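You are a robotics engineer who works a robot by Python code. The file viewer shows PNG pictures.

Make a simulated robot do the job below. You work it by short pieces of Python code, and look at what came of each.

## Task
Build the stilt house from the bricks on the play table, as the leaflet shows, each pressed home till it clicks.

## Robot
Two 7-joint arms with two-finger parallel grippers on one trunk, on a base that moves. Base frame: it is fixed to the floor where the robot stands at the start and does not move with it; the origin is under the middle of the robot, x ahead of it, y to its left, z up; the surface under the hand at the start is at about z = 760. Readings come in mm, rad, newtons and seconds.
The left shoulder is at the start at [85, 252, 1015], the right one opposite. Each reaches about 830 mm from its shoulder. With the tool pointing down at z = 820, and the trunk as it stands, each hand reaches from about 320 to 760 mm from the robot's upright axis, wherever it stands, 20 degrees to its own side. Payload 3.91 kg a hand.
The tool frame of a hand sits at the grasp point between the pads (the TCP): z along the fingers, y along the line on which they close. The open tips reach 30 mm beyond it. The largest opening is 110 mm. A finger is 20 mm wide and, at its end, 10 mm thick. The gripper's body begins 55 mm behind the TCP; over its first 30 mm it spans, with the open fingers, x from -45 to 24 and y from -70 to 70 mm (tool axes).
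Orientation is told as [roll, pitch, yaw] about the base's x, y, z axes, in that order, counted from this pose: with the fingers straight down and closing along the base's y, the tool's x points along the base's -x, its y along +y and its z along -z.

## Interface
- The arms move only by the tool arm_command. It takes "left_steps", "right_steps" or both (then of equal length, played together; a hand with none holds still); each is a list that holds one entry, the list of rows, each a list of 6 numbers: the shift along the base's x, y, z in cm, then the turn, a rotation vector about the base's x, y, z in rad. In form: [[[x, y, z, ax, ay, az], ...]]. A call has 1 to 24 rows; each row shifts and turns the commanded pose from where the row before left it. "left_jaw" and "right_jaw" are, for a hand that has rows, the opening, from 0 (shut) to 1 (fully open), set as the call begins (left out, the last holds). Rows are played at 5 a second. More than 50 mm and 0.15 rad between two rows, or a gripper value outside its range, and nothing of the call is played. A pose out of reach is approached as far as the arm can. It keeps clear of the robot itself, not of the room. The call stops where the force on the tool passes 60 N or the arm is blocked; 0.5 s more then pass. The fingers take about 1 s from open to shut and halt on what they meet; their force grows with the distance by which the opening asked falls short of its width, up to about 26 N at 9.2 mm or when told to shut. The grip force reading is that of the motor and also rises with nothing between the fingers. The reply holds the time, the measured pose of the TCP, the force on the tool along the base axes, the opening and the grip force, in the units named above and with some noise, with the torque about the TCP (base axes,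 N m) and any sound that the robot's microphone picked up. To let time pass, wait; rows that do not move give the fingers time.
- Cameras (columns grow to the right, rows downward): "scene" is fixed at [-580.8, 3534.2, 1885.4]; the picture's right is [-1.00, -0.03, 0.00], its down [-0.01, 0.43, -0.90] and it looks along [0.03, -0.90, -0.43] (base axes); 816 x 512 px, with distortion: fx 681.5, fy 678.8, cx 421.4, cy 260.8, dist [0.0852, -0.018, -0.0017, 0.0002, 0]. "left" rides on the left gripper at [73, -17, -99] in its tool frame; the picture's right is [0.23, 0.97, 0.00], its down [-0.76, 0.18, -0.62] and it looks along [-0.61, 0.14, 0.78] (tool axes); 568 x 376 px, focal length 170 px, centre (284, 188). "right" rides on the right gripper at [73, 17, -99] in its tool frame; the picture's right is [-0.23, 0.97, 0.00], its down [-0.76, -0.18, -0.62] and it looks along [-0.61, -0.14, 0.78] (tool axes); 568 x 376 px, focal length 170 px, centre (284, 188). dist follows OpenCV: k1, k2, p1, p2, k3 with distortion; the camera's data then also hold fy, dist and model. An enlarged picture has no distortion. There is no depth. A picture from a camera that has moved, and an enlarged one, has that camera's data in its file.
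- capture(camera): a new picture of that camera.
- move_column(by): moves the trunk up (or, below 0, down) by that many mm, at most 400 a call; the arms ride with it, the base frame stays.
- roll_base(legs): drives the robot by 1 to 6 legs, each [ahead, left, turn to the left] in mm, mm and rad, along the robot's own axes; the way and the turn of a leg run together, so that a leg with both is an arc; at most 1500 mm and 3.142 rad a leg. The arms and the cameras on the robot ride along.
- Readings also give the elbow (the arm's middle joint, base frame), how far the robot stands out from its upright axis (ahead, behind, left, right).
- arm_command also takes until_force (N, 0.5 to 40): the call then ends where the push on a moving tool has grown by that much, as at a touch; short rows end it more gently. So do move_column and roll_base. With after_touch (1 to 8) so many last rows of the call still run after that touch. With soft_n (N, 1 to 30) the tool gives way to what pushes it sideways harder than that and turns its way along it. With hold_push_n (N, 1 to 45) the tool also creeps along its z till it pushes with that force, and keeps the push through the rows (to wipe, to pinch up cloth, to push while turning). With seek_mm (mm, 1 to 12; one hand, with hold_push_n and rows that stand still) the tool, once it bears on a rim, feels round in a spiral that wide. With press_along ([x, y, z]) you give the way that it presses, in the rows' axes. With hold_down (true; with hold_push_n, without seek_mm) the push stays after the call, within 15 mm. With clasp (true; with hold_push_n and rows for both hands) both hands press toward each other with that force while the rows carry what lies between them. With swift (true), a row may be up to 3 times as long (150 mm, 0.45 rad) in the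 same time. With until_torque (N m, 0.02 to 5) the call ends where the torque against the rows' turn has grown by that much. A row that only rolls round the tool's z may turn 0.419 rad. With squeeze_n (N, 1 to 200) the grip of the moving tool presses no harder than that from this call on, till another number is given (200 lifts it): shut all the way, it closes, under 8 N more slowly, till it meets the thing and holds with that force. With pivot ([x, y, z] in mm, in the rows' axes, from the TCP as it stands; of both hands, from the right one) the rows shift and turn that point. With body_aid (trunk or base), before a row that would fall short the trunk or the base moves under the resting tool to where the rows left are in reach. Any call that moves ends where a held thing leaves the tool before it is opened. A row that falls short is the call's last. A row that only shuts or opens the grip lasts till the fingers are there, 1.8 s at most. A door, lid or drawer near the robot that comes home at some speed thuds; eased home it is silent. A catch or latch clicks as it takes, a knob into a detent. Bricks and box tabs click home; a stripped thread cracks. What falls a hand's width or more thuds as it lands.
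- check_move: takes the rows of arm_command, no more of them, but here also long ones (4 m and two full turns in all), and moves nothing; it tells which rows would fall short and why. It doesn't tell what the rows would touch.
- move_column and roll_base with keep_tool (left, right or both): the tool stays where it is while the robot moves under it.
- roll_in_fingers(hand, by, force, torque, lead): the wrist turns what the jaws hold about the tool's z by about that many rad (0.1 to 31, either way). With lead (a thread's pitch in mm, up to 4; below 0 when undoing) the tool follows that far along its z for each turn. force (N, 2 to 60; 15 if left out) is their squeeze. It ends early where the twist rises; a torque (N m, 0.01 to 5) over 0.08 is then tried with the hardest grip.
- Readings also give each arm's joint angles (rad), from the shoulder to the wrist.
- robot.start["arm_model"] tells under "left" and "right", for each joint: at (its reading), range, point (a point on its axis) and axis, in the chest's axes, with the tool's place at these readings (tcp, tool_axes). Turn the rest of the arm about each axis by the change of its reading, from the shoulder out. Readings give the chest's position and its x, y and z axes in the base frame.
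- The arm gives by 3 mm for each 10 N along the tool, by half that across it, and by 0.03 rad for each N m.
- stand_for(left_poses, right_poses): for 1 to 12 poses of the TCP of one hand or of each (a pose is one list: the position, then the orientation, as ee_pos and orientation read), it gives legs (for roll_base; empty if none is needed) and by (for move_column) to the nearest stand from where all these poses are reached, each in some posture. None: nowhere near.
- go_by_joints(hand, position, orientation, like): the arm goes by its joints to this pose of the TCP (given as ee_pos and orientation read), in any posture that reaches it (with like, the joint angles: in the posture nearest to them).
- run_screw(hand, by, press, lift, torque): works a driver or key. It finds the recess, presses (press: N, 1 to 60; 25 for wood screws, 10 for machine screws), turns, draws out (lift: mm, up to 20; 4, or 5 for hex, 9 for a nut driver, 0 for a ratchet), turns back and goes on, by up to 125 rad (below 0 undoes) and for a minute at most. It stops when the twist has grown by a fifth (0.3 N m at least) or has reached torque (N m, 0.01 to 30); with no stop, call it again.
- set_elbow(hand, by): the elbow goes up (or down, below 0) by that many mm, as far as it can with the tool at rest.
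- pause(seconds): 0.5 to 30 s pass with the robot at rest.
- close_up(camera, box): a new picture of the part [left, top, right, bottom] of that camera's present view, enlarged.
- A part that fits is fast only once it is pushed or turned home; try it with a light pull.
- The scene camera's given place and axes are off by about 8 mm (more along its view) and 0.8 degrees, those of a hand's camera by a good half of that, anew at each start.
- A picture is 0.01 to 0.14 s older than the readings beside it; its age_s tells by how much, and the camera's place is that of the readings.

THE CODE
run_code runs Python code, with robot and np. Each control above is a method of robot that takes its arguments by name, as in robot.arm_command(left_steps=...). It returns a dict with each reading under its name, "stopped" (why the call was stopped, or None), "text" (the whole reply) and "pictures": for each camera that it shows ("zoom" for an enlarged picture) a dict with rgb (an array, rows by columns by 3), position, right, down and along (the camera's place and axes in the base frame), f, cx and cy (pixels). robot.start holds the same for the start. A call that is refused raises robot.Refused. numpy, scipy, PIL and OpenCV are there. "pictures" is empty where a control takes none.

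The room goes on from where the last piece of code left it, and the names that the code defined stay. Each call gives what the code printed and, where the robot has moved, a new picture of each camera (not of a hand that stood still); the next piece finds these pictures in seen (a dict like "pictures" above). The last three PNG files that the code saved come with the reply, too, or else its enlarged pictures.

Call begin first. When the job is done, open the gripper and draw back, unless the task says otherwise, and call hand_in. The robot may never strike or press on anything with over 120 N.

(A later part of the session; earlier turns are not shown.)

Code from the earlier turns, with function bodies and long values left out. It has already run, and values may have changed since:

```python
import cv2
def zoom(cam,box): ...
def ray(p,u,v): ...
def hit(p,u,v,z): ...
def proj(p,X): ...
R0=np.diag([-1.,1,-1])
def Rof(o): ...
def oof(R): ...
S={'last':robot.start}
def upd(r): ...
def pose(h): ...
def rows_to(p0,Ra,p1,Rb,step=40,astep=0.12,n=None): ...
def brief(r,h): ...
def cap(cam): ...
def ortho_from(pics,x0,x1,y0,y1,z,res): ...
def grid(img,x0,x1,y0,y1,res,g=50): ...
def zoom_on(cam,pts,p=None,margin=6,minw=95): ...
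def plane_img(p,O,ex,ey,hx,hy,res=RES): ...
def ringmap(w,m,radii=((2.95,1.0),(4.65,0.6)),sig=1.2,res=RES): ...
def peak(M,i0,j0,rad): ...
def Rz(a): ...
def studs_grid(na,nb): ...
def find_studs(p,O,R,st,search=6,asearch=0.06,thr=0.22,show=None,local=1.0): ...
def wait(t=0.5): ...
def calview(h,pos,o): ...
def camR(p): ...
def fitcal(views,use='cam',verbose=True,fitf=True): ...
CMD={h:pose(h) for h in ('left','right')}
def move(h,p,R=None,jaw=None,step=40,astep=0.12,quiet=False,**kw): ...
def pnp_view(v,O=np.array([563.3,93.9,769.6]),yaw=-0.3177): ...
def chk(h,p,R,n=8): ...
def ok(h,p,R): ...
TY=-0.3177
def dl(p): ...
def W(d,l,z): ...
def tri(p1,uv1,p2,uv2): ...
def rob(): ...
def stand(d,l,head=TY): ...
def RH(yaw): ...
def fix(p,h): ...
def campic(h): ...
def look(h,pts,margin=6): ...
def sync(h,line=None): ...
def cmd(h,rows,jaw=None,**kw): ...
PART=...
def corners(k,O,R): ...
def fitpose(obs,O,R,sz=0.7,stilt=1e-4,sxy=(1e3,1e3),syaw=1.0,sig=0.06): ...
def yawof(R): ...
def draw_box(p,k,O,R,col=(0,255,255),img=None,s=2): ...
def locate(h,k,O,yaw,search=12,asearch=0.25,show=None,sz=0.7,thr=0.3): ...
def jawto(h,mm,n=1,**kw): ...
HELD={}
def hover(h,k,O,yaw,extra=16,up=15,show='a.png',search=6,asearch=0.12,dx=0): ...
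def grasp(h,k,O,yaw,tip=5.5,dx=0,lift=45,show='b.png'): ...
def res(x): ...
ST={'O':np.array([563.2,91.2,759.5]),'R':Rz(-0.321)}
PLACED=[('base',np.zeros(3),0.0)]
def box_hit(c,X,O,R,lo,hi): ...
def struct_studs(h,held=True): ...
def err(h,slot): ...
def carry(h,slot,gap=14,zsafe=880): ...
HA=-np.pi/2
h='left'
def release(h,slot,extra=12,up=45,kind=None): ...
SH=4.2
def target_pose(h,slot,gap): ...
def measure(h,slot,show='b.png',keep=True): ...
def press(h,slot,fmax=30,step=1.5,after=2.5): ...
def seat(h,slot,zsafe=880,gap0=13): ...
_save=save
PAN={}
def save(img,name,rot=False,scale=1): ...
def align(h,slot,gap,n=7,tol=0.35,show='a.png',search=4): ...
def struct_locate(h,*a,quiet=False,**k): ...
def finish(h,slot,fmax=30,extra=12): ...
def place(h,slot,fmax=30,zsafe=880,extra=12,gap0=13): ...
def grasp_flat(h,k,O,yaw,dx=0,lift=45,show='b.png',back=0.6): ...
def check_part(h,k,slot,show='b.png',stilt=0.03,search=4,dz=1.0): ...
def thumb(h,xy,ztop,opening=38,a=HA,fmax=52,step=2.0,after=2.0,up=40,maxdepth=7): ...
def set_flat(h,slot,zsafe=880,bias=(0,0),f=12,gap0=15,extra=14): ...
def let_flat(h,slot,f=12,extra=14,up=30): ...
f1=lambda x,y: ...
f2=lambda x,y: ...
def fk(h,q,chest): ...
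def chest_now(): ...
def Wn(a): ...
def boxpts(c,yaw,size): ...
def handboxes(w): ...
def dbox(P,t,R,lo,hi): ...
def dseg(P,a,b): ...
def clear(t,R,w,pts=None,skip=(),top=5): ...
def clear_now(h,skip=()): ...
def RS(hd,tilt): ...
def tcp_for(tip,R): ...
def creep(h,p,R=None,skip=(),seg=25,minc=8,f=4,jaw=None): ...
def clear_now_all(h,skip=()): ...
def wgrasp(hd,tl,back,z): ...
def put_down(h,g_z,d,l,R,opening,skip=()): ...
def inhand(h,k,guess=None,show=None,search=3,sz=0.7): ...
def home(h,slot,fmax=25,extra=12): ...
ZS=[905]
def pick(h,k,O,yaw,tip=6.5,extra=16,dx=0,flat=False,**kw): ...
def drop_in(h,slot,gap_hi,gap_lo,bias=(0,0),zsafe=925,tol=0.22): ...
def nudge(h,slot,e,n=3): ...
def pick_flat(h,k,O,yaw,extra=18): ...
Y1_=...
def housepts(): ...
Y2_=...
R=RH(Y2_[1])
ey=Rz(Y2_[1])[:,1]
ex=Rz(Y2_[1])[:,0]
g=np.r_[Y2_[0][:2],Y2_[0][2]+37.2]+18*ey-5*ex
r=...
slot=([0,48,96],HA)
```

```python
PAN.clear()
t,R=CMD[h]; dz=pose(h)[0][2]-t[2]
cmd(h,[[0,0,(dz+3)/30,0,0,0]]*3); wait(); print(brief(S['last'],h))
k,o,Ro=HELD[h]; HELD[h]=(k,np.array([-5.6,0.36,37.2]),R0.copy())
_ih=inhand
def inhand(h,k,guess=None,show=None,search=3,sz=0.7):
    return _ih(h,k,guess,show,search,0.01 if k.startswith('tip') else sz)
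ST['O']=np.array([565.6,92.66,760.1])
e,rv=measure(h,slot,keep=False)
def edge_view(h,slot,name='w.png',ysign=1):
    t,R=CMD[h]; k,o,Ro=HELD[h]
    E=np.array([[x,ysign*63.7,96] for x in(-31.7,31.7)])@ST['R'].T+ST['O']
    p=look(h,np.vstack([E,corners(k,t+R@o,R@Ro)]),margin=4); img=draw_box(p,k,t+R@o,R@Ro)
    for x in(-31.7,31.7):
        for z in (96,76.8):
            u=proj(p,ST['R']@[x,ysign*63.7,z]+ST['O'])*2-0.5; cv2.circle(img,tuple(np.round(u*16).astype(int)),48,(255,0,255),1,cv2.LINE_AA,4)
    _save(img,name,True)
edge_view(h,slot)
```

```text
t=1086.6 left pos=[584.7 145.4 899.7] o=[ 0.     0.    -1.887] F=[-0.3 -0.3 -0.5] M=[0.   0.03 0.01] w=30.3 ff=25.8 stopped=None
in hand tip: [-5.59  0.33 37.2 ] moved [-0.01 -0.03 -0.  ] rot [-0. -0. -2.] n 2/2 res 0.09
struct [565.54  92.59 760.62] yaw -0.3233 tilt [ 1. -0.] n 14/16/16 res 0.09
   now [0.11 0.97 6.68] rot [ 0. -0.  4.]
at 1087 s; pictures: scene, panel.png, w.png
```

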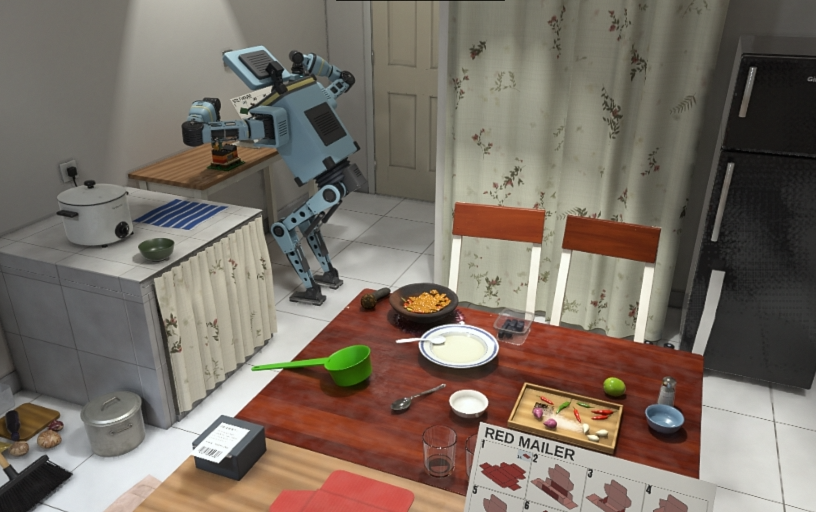

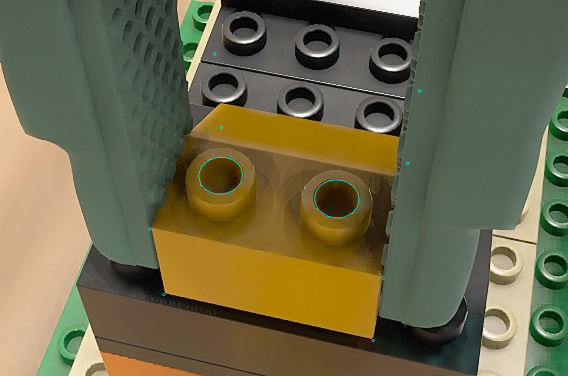

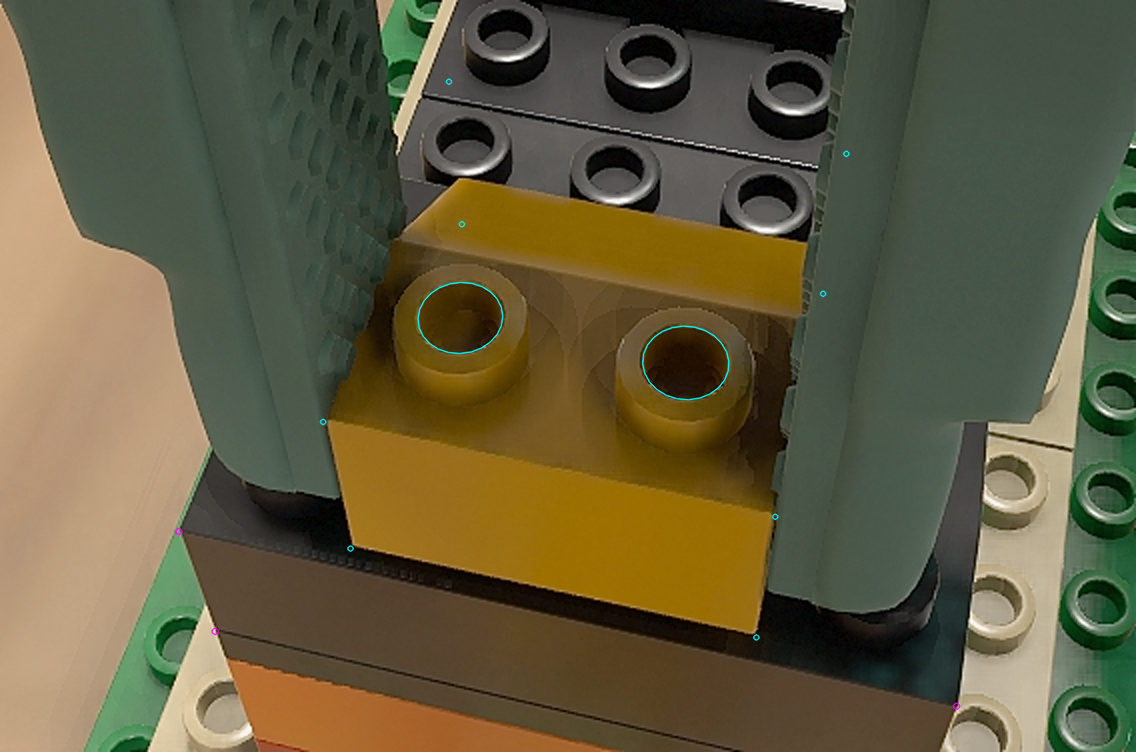

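```python
PAN.clear()
def retry(h,slot,bias=(0,0)):
    s2=(np.array(slot[0],float)+[bias[0],bias[1],0],slot[1])
    if not align(h,s2,6.5,tol=0.28,search=2.5): return False
    r=cmd(h,[[0,0,-0.05,0,0,0]]*18,until_force=3); wait()
    e,rv=measure(h,slot,keep=False); return np.hypot(*e[:2])<0.7
if retry(h,slot,(0,-0.05)): print(home(h,slot,fmax=16))
```

```text
err [0.13 1.01 6.63] rot [0. 0. 4.]  n 16/16/16 res 0.06
   err [0.11 1.04 6.56] rot [ 0. -0.  4.]  n 16/16/16 res 0.05
   err [ 0.5  -0.1   6.52] rot [2. 0. 4.]  n 15/16/16 res 0.05
   err [ 0.5  -0.08  6.51] rot [2. 1. 4.]  n 15/16/16 res 0.06
   err [-0.41 -0.42  6.44] rot [2. 1. 3.]  n 15/16/16 res 0.05
   err [ 0.52 -0.12  6.38] rot [2. 1. 4.]  n 15/16/16 res 0.07
in hand tip: [-5.58  0.34 37.2 ] moved [-0.02  0.01 -0.  ] rot [-0. -0.  0.] n 2/2 res 0.10
struct [565.66  92.96 760.21] yaw -0.3199 tilt [0. 2.] n 15/16/16 res 0.06
   now [ 0.01 -0.25  2.97] rot [2. 1. 1.]
  >> heard: click
press: z896.3 F[-1  0  3] | z895.0 F[0 0 6] | z893.4 F[-1  0  6] | z893.0 F[-1  1  7] | z893.0 F[-1  1 12] clicks 1
in hand tip: [-5.57  0.32 37.2 ] moved [-0.   -0.02 -0.  ] rot [-0. -0. -0.] n 2/2 res 0.10
struct [565.34  93.08 754.87] yaw -0.3197 tilt [2. 3.] n 14/16/16 res 0.05
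   now [ 0.17 -0.45 -0.09] rot [ 4. -1.  1.]
released t=1101.1 left pos=[583.7 142.9 892.4] o=[ 0.001  0.001 -1.888] F=[0.1 0.2 0. ] M=[ 0.02  0.06 -0.02] w=44.4 ff=0.1 stopped=None
struct [565.25  93.35 760.42] yaw -0.3198 tilt [ 2. -2.] n 17/20/20 res 0.07
True
at 1103 s; pictures: scene, left, panel.png
```

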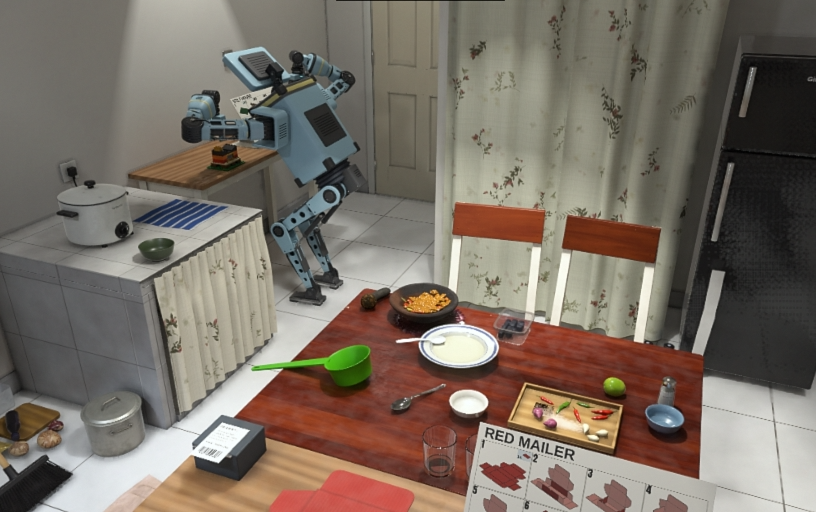

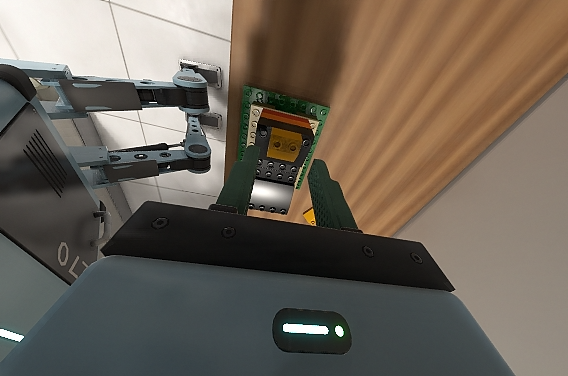

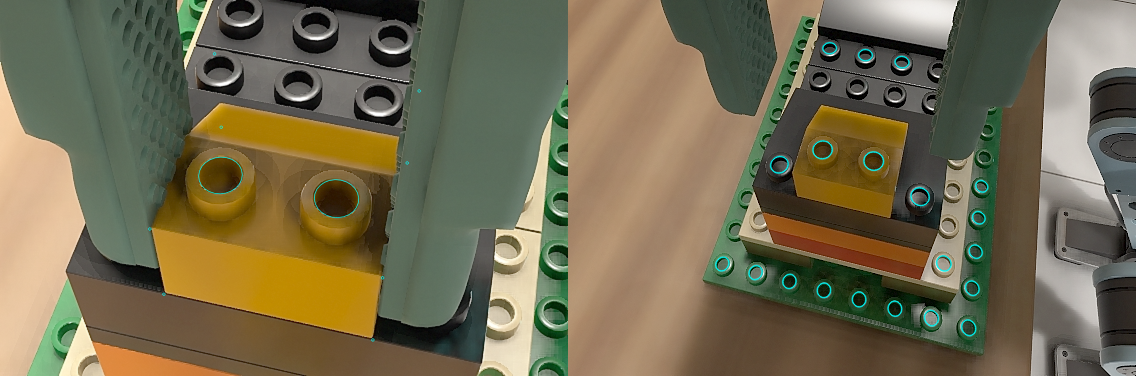

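```python
PAN.clear()
LOOSE={'house':housepts()}
ZS[0]=945
slot=([0,-48,96],HA); yw=2.30-np.pi
c=clear(np.r_[Y1_[0][:2],797]+5*Rz(yw)[:,0],RH(yw),48); print(c)
if c[0][0]>12:
    move(h,np.r_[CMD[h][0][:2],945],quiet=True)
    A=hover(h,'tipF',Y1_[0],yw,dx=5)
    if A and grasp(h,'tipF',np.r_[A[0][:2],760],A[1],tip=7,dx=5):
        if drop_in(h,slot,18,8,zsafe=945,tol=0.3): print('seated')
```

```text
[(37, 'cam-house'), (72, 'f1-house'), (85, 'back-house'), (91, 'f2-house'), (92, 'body-table')]
tipF: [628.6 -79.4 760.2] dl [622. 121.] yaw -0.845 n 2/2 score 0.58 res 0.01/0.01
t=1110.6 left pos=[631.9 -83.8 795. ] o=[-0.002  0.    -0.844] F=[-0.3 -0.1 -0.2] M=[0.   0.01 0.03] w=30.7 ff=25.9 stopped=None
t=1111.5 left pos=[632.3 -84.1 840.6] o=[-0.002  0.    -0.844] F=[0.5 0.6 0.8] M=[-0.02 -0.03  0.01] w=30.7 ff=26.3 stopped=None
in hand tipF: [ 4.25  0.39 37.  ] moved [ 0.75  0.39 -0.  ] rot [-0.  0. -4.] n 2/2 res 0.05
in hand tipF: [ 4.24  0.39 37.  ] moved [ 0.01  0.01 -0.  ] rot [-0.  0. -0.] n 2/2 res 0.06
   err [-0.62 -0.57 18.39] rot [-3. -3. -4.]  n 16/18/18 res 0.06
   err [ 0.4  -0.15 18.33] rot [-3. -2.  5.]  n 16/18/18 res 0.07
   err [-0.55 -0.52 18.32] rot [-3. -2. -3.]  n 16/18/18 res 0.05
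   err [-0.81  0.02  8.09] rot [-3. -3. -4.]  n 16/18/18 res 0.08
   err [0.17 0.38 8.1 ] rot [-3. -2. -5.]  n 16/18/18 res 0.06
   err [0.12 0.36 8.22] rot [-3. -3. -5.]  n 16/18/18 res 0.06
t=1125.2 left pos=[550.3  42.2 895.4] o=[ 0.    -0.001 -1.892] F=[ 0.5  0.4 -0.3] M=[-0.01  0.01  0.02] w=30.7 ff=26.1 stopped=sto
in hand tipF: [ 4.24  0.39 37.  ] moved [-0.   -0.01 -0.  ] rot [-0.  0.  1.] n 2/2 res 0.07
struct [565.58  93.72 759.9 ] yaw -0.3150 tilt [ 2. -3.] n 14/16/16 res 0.06
   now [-0.07 -0.27  2.61] rot [-3. -3. -3.]
seated
at 1126 s; pictures: scene, left, panel.png
```

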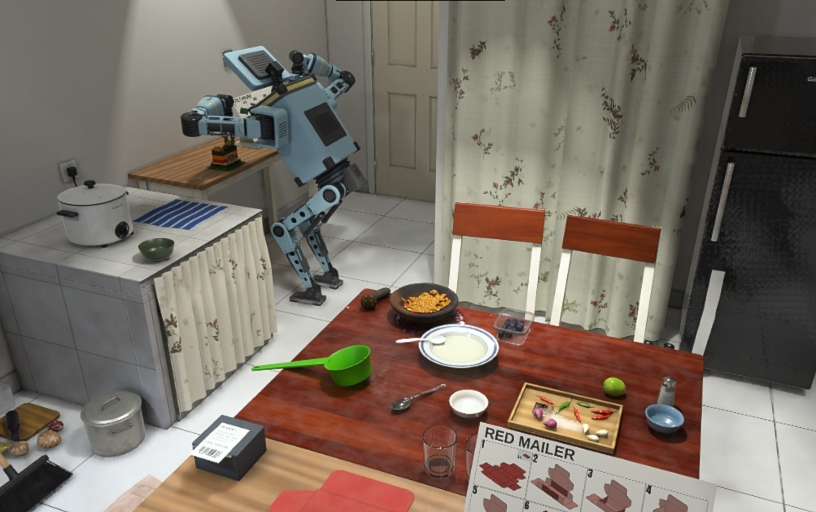

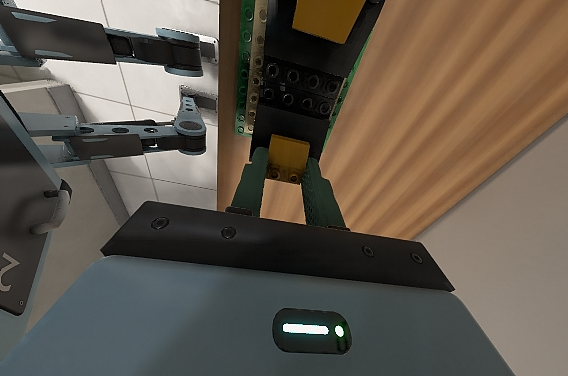

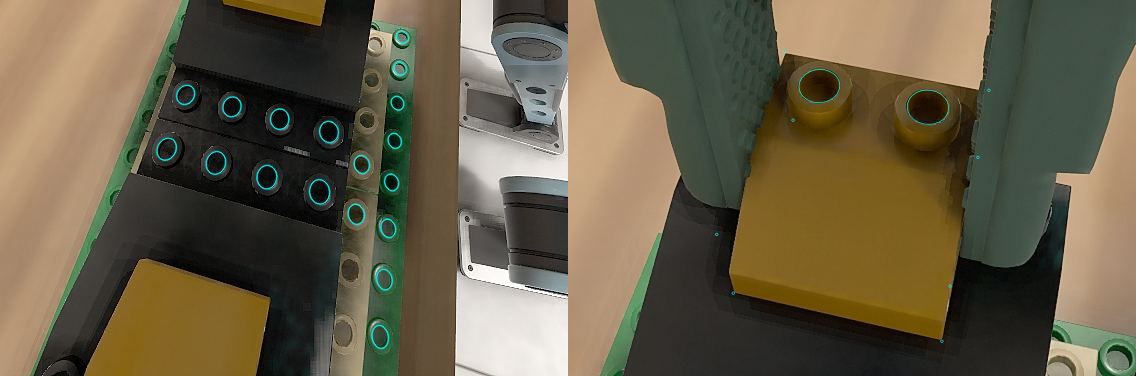

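```python
PAN.clear()
print(home(h,slot,fmax=16))
```

```text
>> heard: click
press: z895.3 F[0 0 2] | z894.0 F[0 1 4] | z892.3 F[0 1 4] | z892.3 F[ 0  1 10] clicks 1
in hand tipF: [ 4.25  0.4  37.  ] moved [-0.01  0.01 -0.  ] rot [-0.  0.  0.] n 2/2 res 0.07
struct [565.5   93.89 755.73] yaw -0.3141 tilt [ 3. -5.] n 13/16/16 res 0.06
   now [-0.05 -0.31 -0.17] rot [-4. -4. -4.]
released t=1130.9 left pos=[549.  43. 892.] o=[ 0.002 -0.002 -1.883] F=[ 0.6 -0.3  0.3] M=[ 0.03 -0.01  0.05] w=43.5 ff=0.0 stopped=None
struct [566.77  93.43 760.  ] yaw -0.3249 tilt [ 2. -3.] n 19/21/22 res 0.10
True
at 1133 s; pictures: scene, left, panel.png
```

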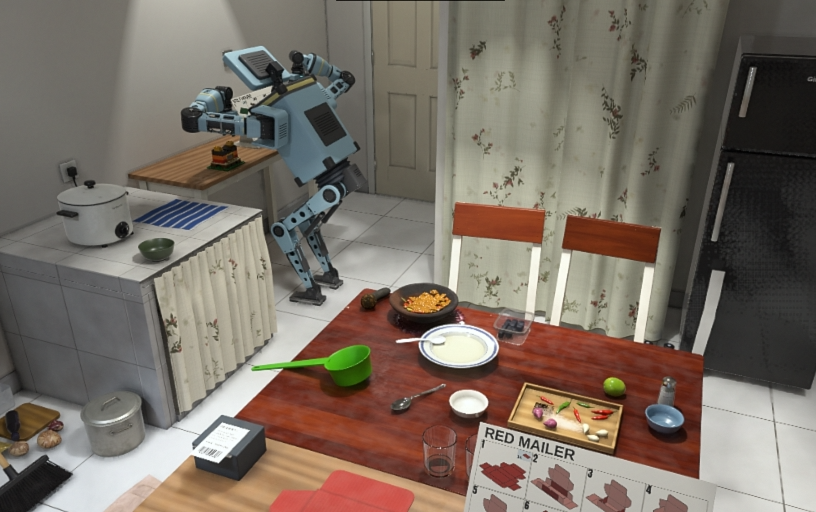

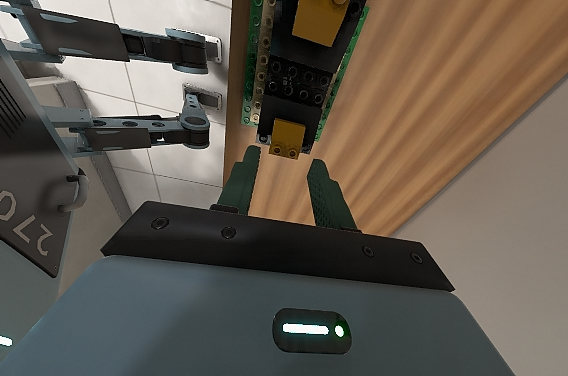

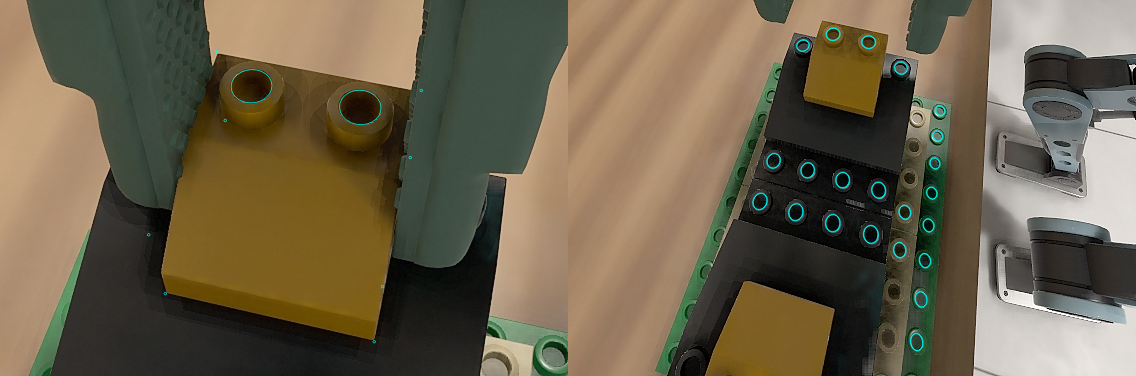

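```python
PAN.clear()
LOOSE={'house':housepts()}
move(h,np.r_[CMD[h][0][:2],980],jaw=1,quiet=True)
move(h,W(520,263,980),RH(TY),quiet=True); wait()
HP=np.array([[x,y,z] for x in(-64,64) for y in(-80,80) for z in(0,120)])@ST['R'].T+ST['O']
p=look(h,HP[[0,2,4,6]].tolist()+[ST['O']+ST['R']@[0,y,120] for y in(-70,70)],margin=10); _save(p['rgb'],'top.png',True,1.5)
stand(-40,100)
tp,tR=W(400,263,900),Rof([0,-0.55,TY])
if ok(h,tp,tR):
    print(clear(tp,tR,110)[:2]); move(h,tp,tR); wait()
    p=look(h,HP,margin=2); _save(np.clip(255*(p['rgb']/255)**0.7,0,255).astype(np.uint8),'front.png',True,2)
```

```text
stand [-39.2  99.3] -0.312 stopped None L [374.  255.6 979. ] R [ 223.5 -302.6 1051. ]
[(56, 'f2-house'), (57, 'f1-house')]
t=1141.2 left pos=[462.8 125.9 902.5] o=[ 0.    -0.552 -0.318] F=[ 0.1 -0.8  0.5] M=[ 0.01 -0.01 -0.03] w=110.1 ff=0.0 stopped=None
at 1142 s; pictures: scene, right, left, top.png, front.png
```

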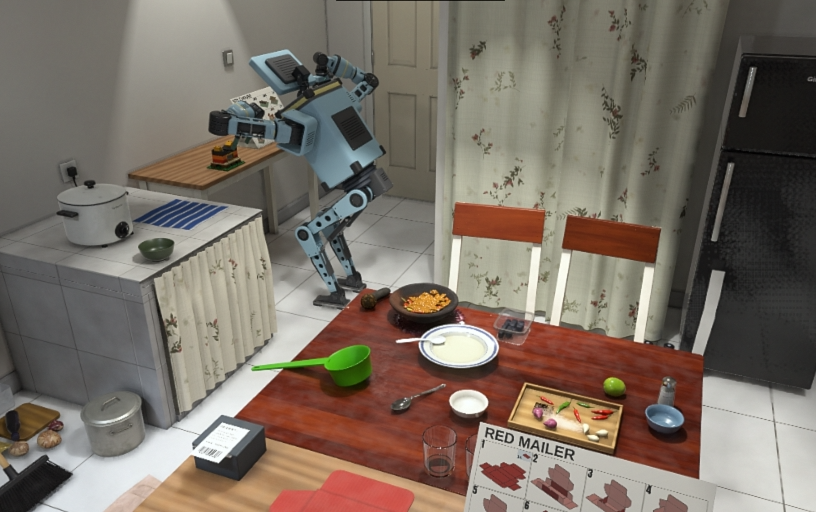

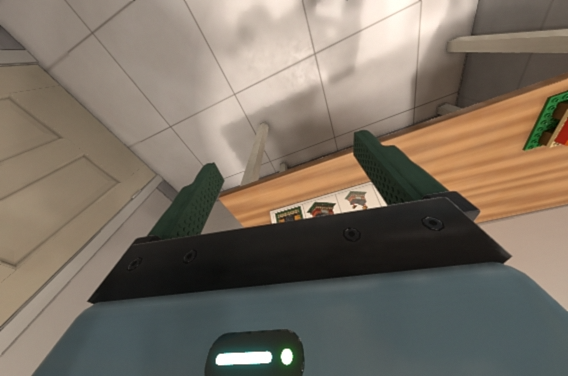

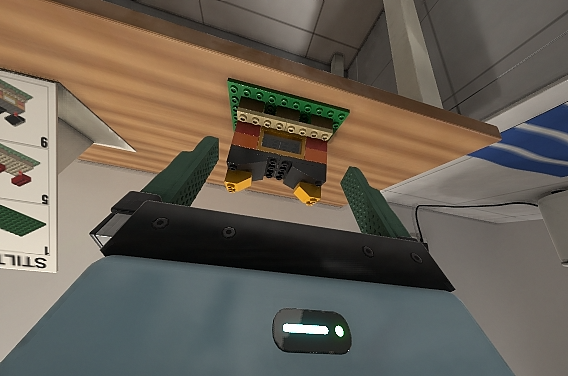

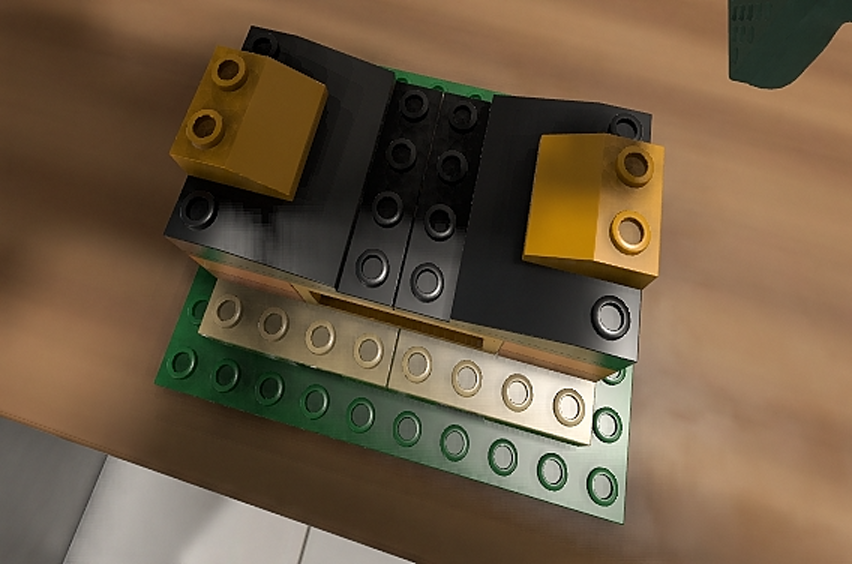

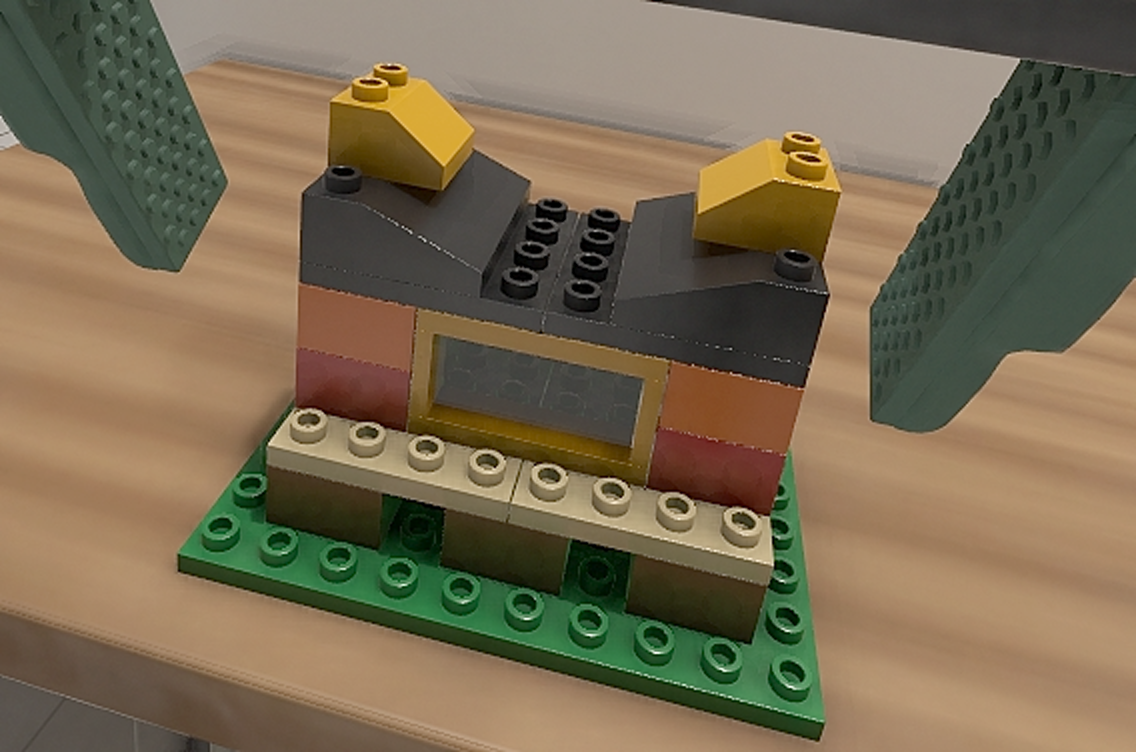

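```python
PAN.clear()
pc=campic(h); print('leaflet corners',dl(hit(pc,57,83,761)),dl(hit(pc,135,151,762)))
tp,tR=W(360,330,1030),RH(TY)
if ok(h,W(370,280,980),Rof([0,-0.4,TY])): move(h,W(370,280,980),Rof([0,-0.4,TY]),quiet=True)
if ok(h,tp,tR): move(h,tp,tR,jaw=1)
r=wait(1.0); print(brief(r,'left')); print(brief(r,'right'))
z=zoom('scene',[165,85,305,180]); _save(z['rgb'],'s.png')
```

```text
leaflet corners [524.4 -61.8 761. ] [707.  -63.1 762. ]
t=1144.2 left pos=[ 444.3  200.2 1030.9] o=[-0.002  0.002 -0.326] F=[-0.1 -1.3  0.6] M=[ 0.01 -0.02  0.  ] w=110.1 ff=0.0 stopped=None
t=1145.2 left pos=[ 444.3  200.1 1030.8] o=[ 0.     0.001 -0.324] F=[ 0.4 -1.3 -0.3] M=[0.02 0.02 0.02] w=110.1 ff=0.0 stopped=None
t=1145.2 right pos=[ 117.8 -357.3 1051. ] o=[-0.005 -0.005 -0.508] F=[ 0.6 -0.4  0.3] M=[ 0.   -0.03  0.  ] w=110.2 ff=0.1 stopped=None
at 1145 s; pictures: scene, left, s.png
```

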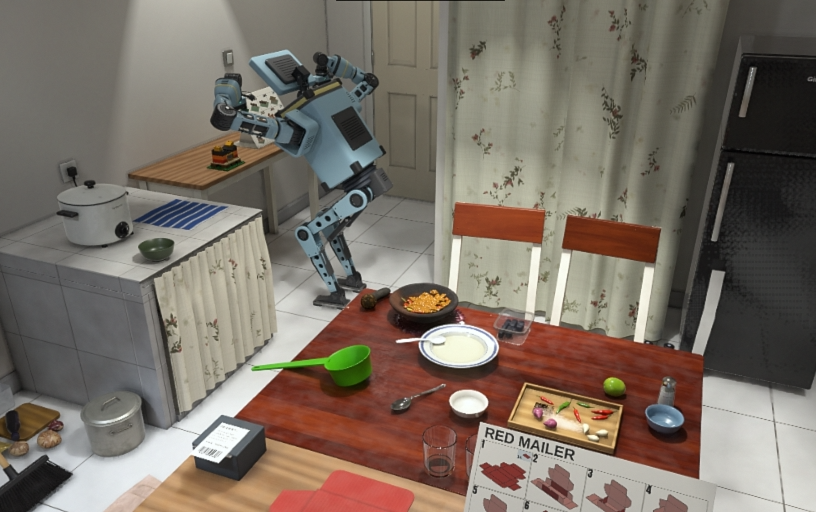

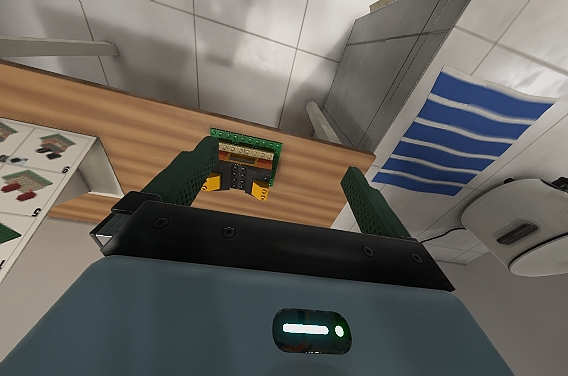

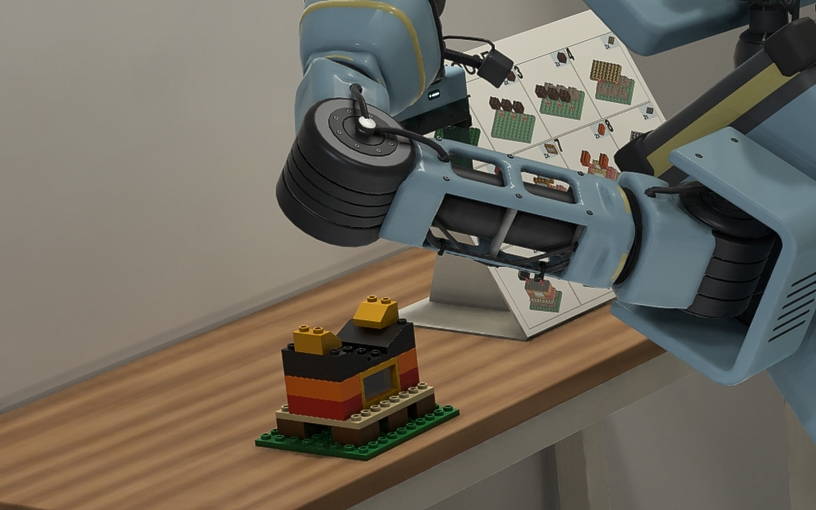

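Request:
hand_in()

```text
Handed in.
```

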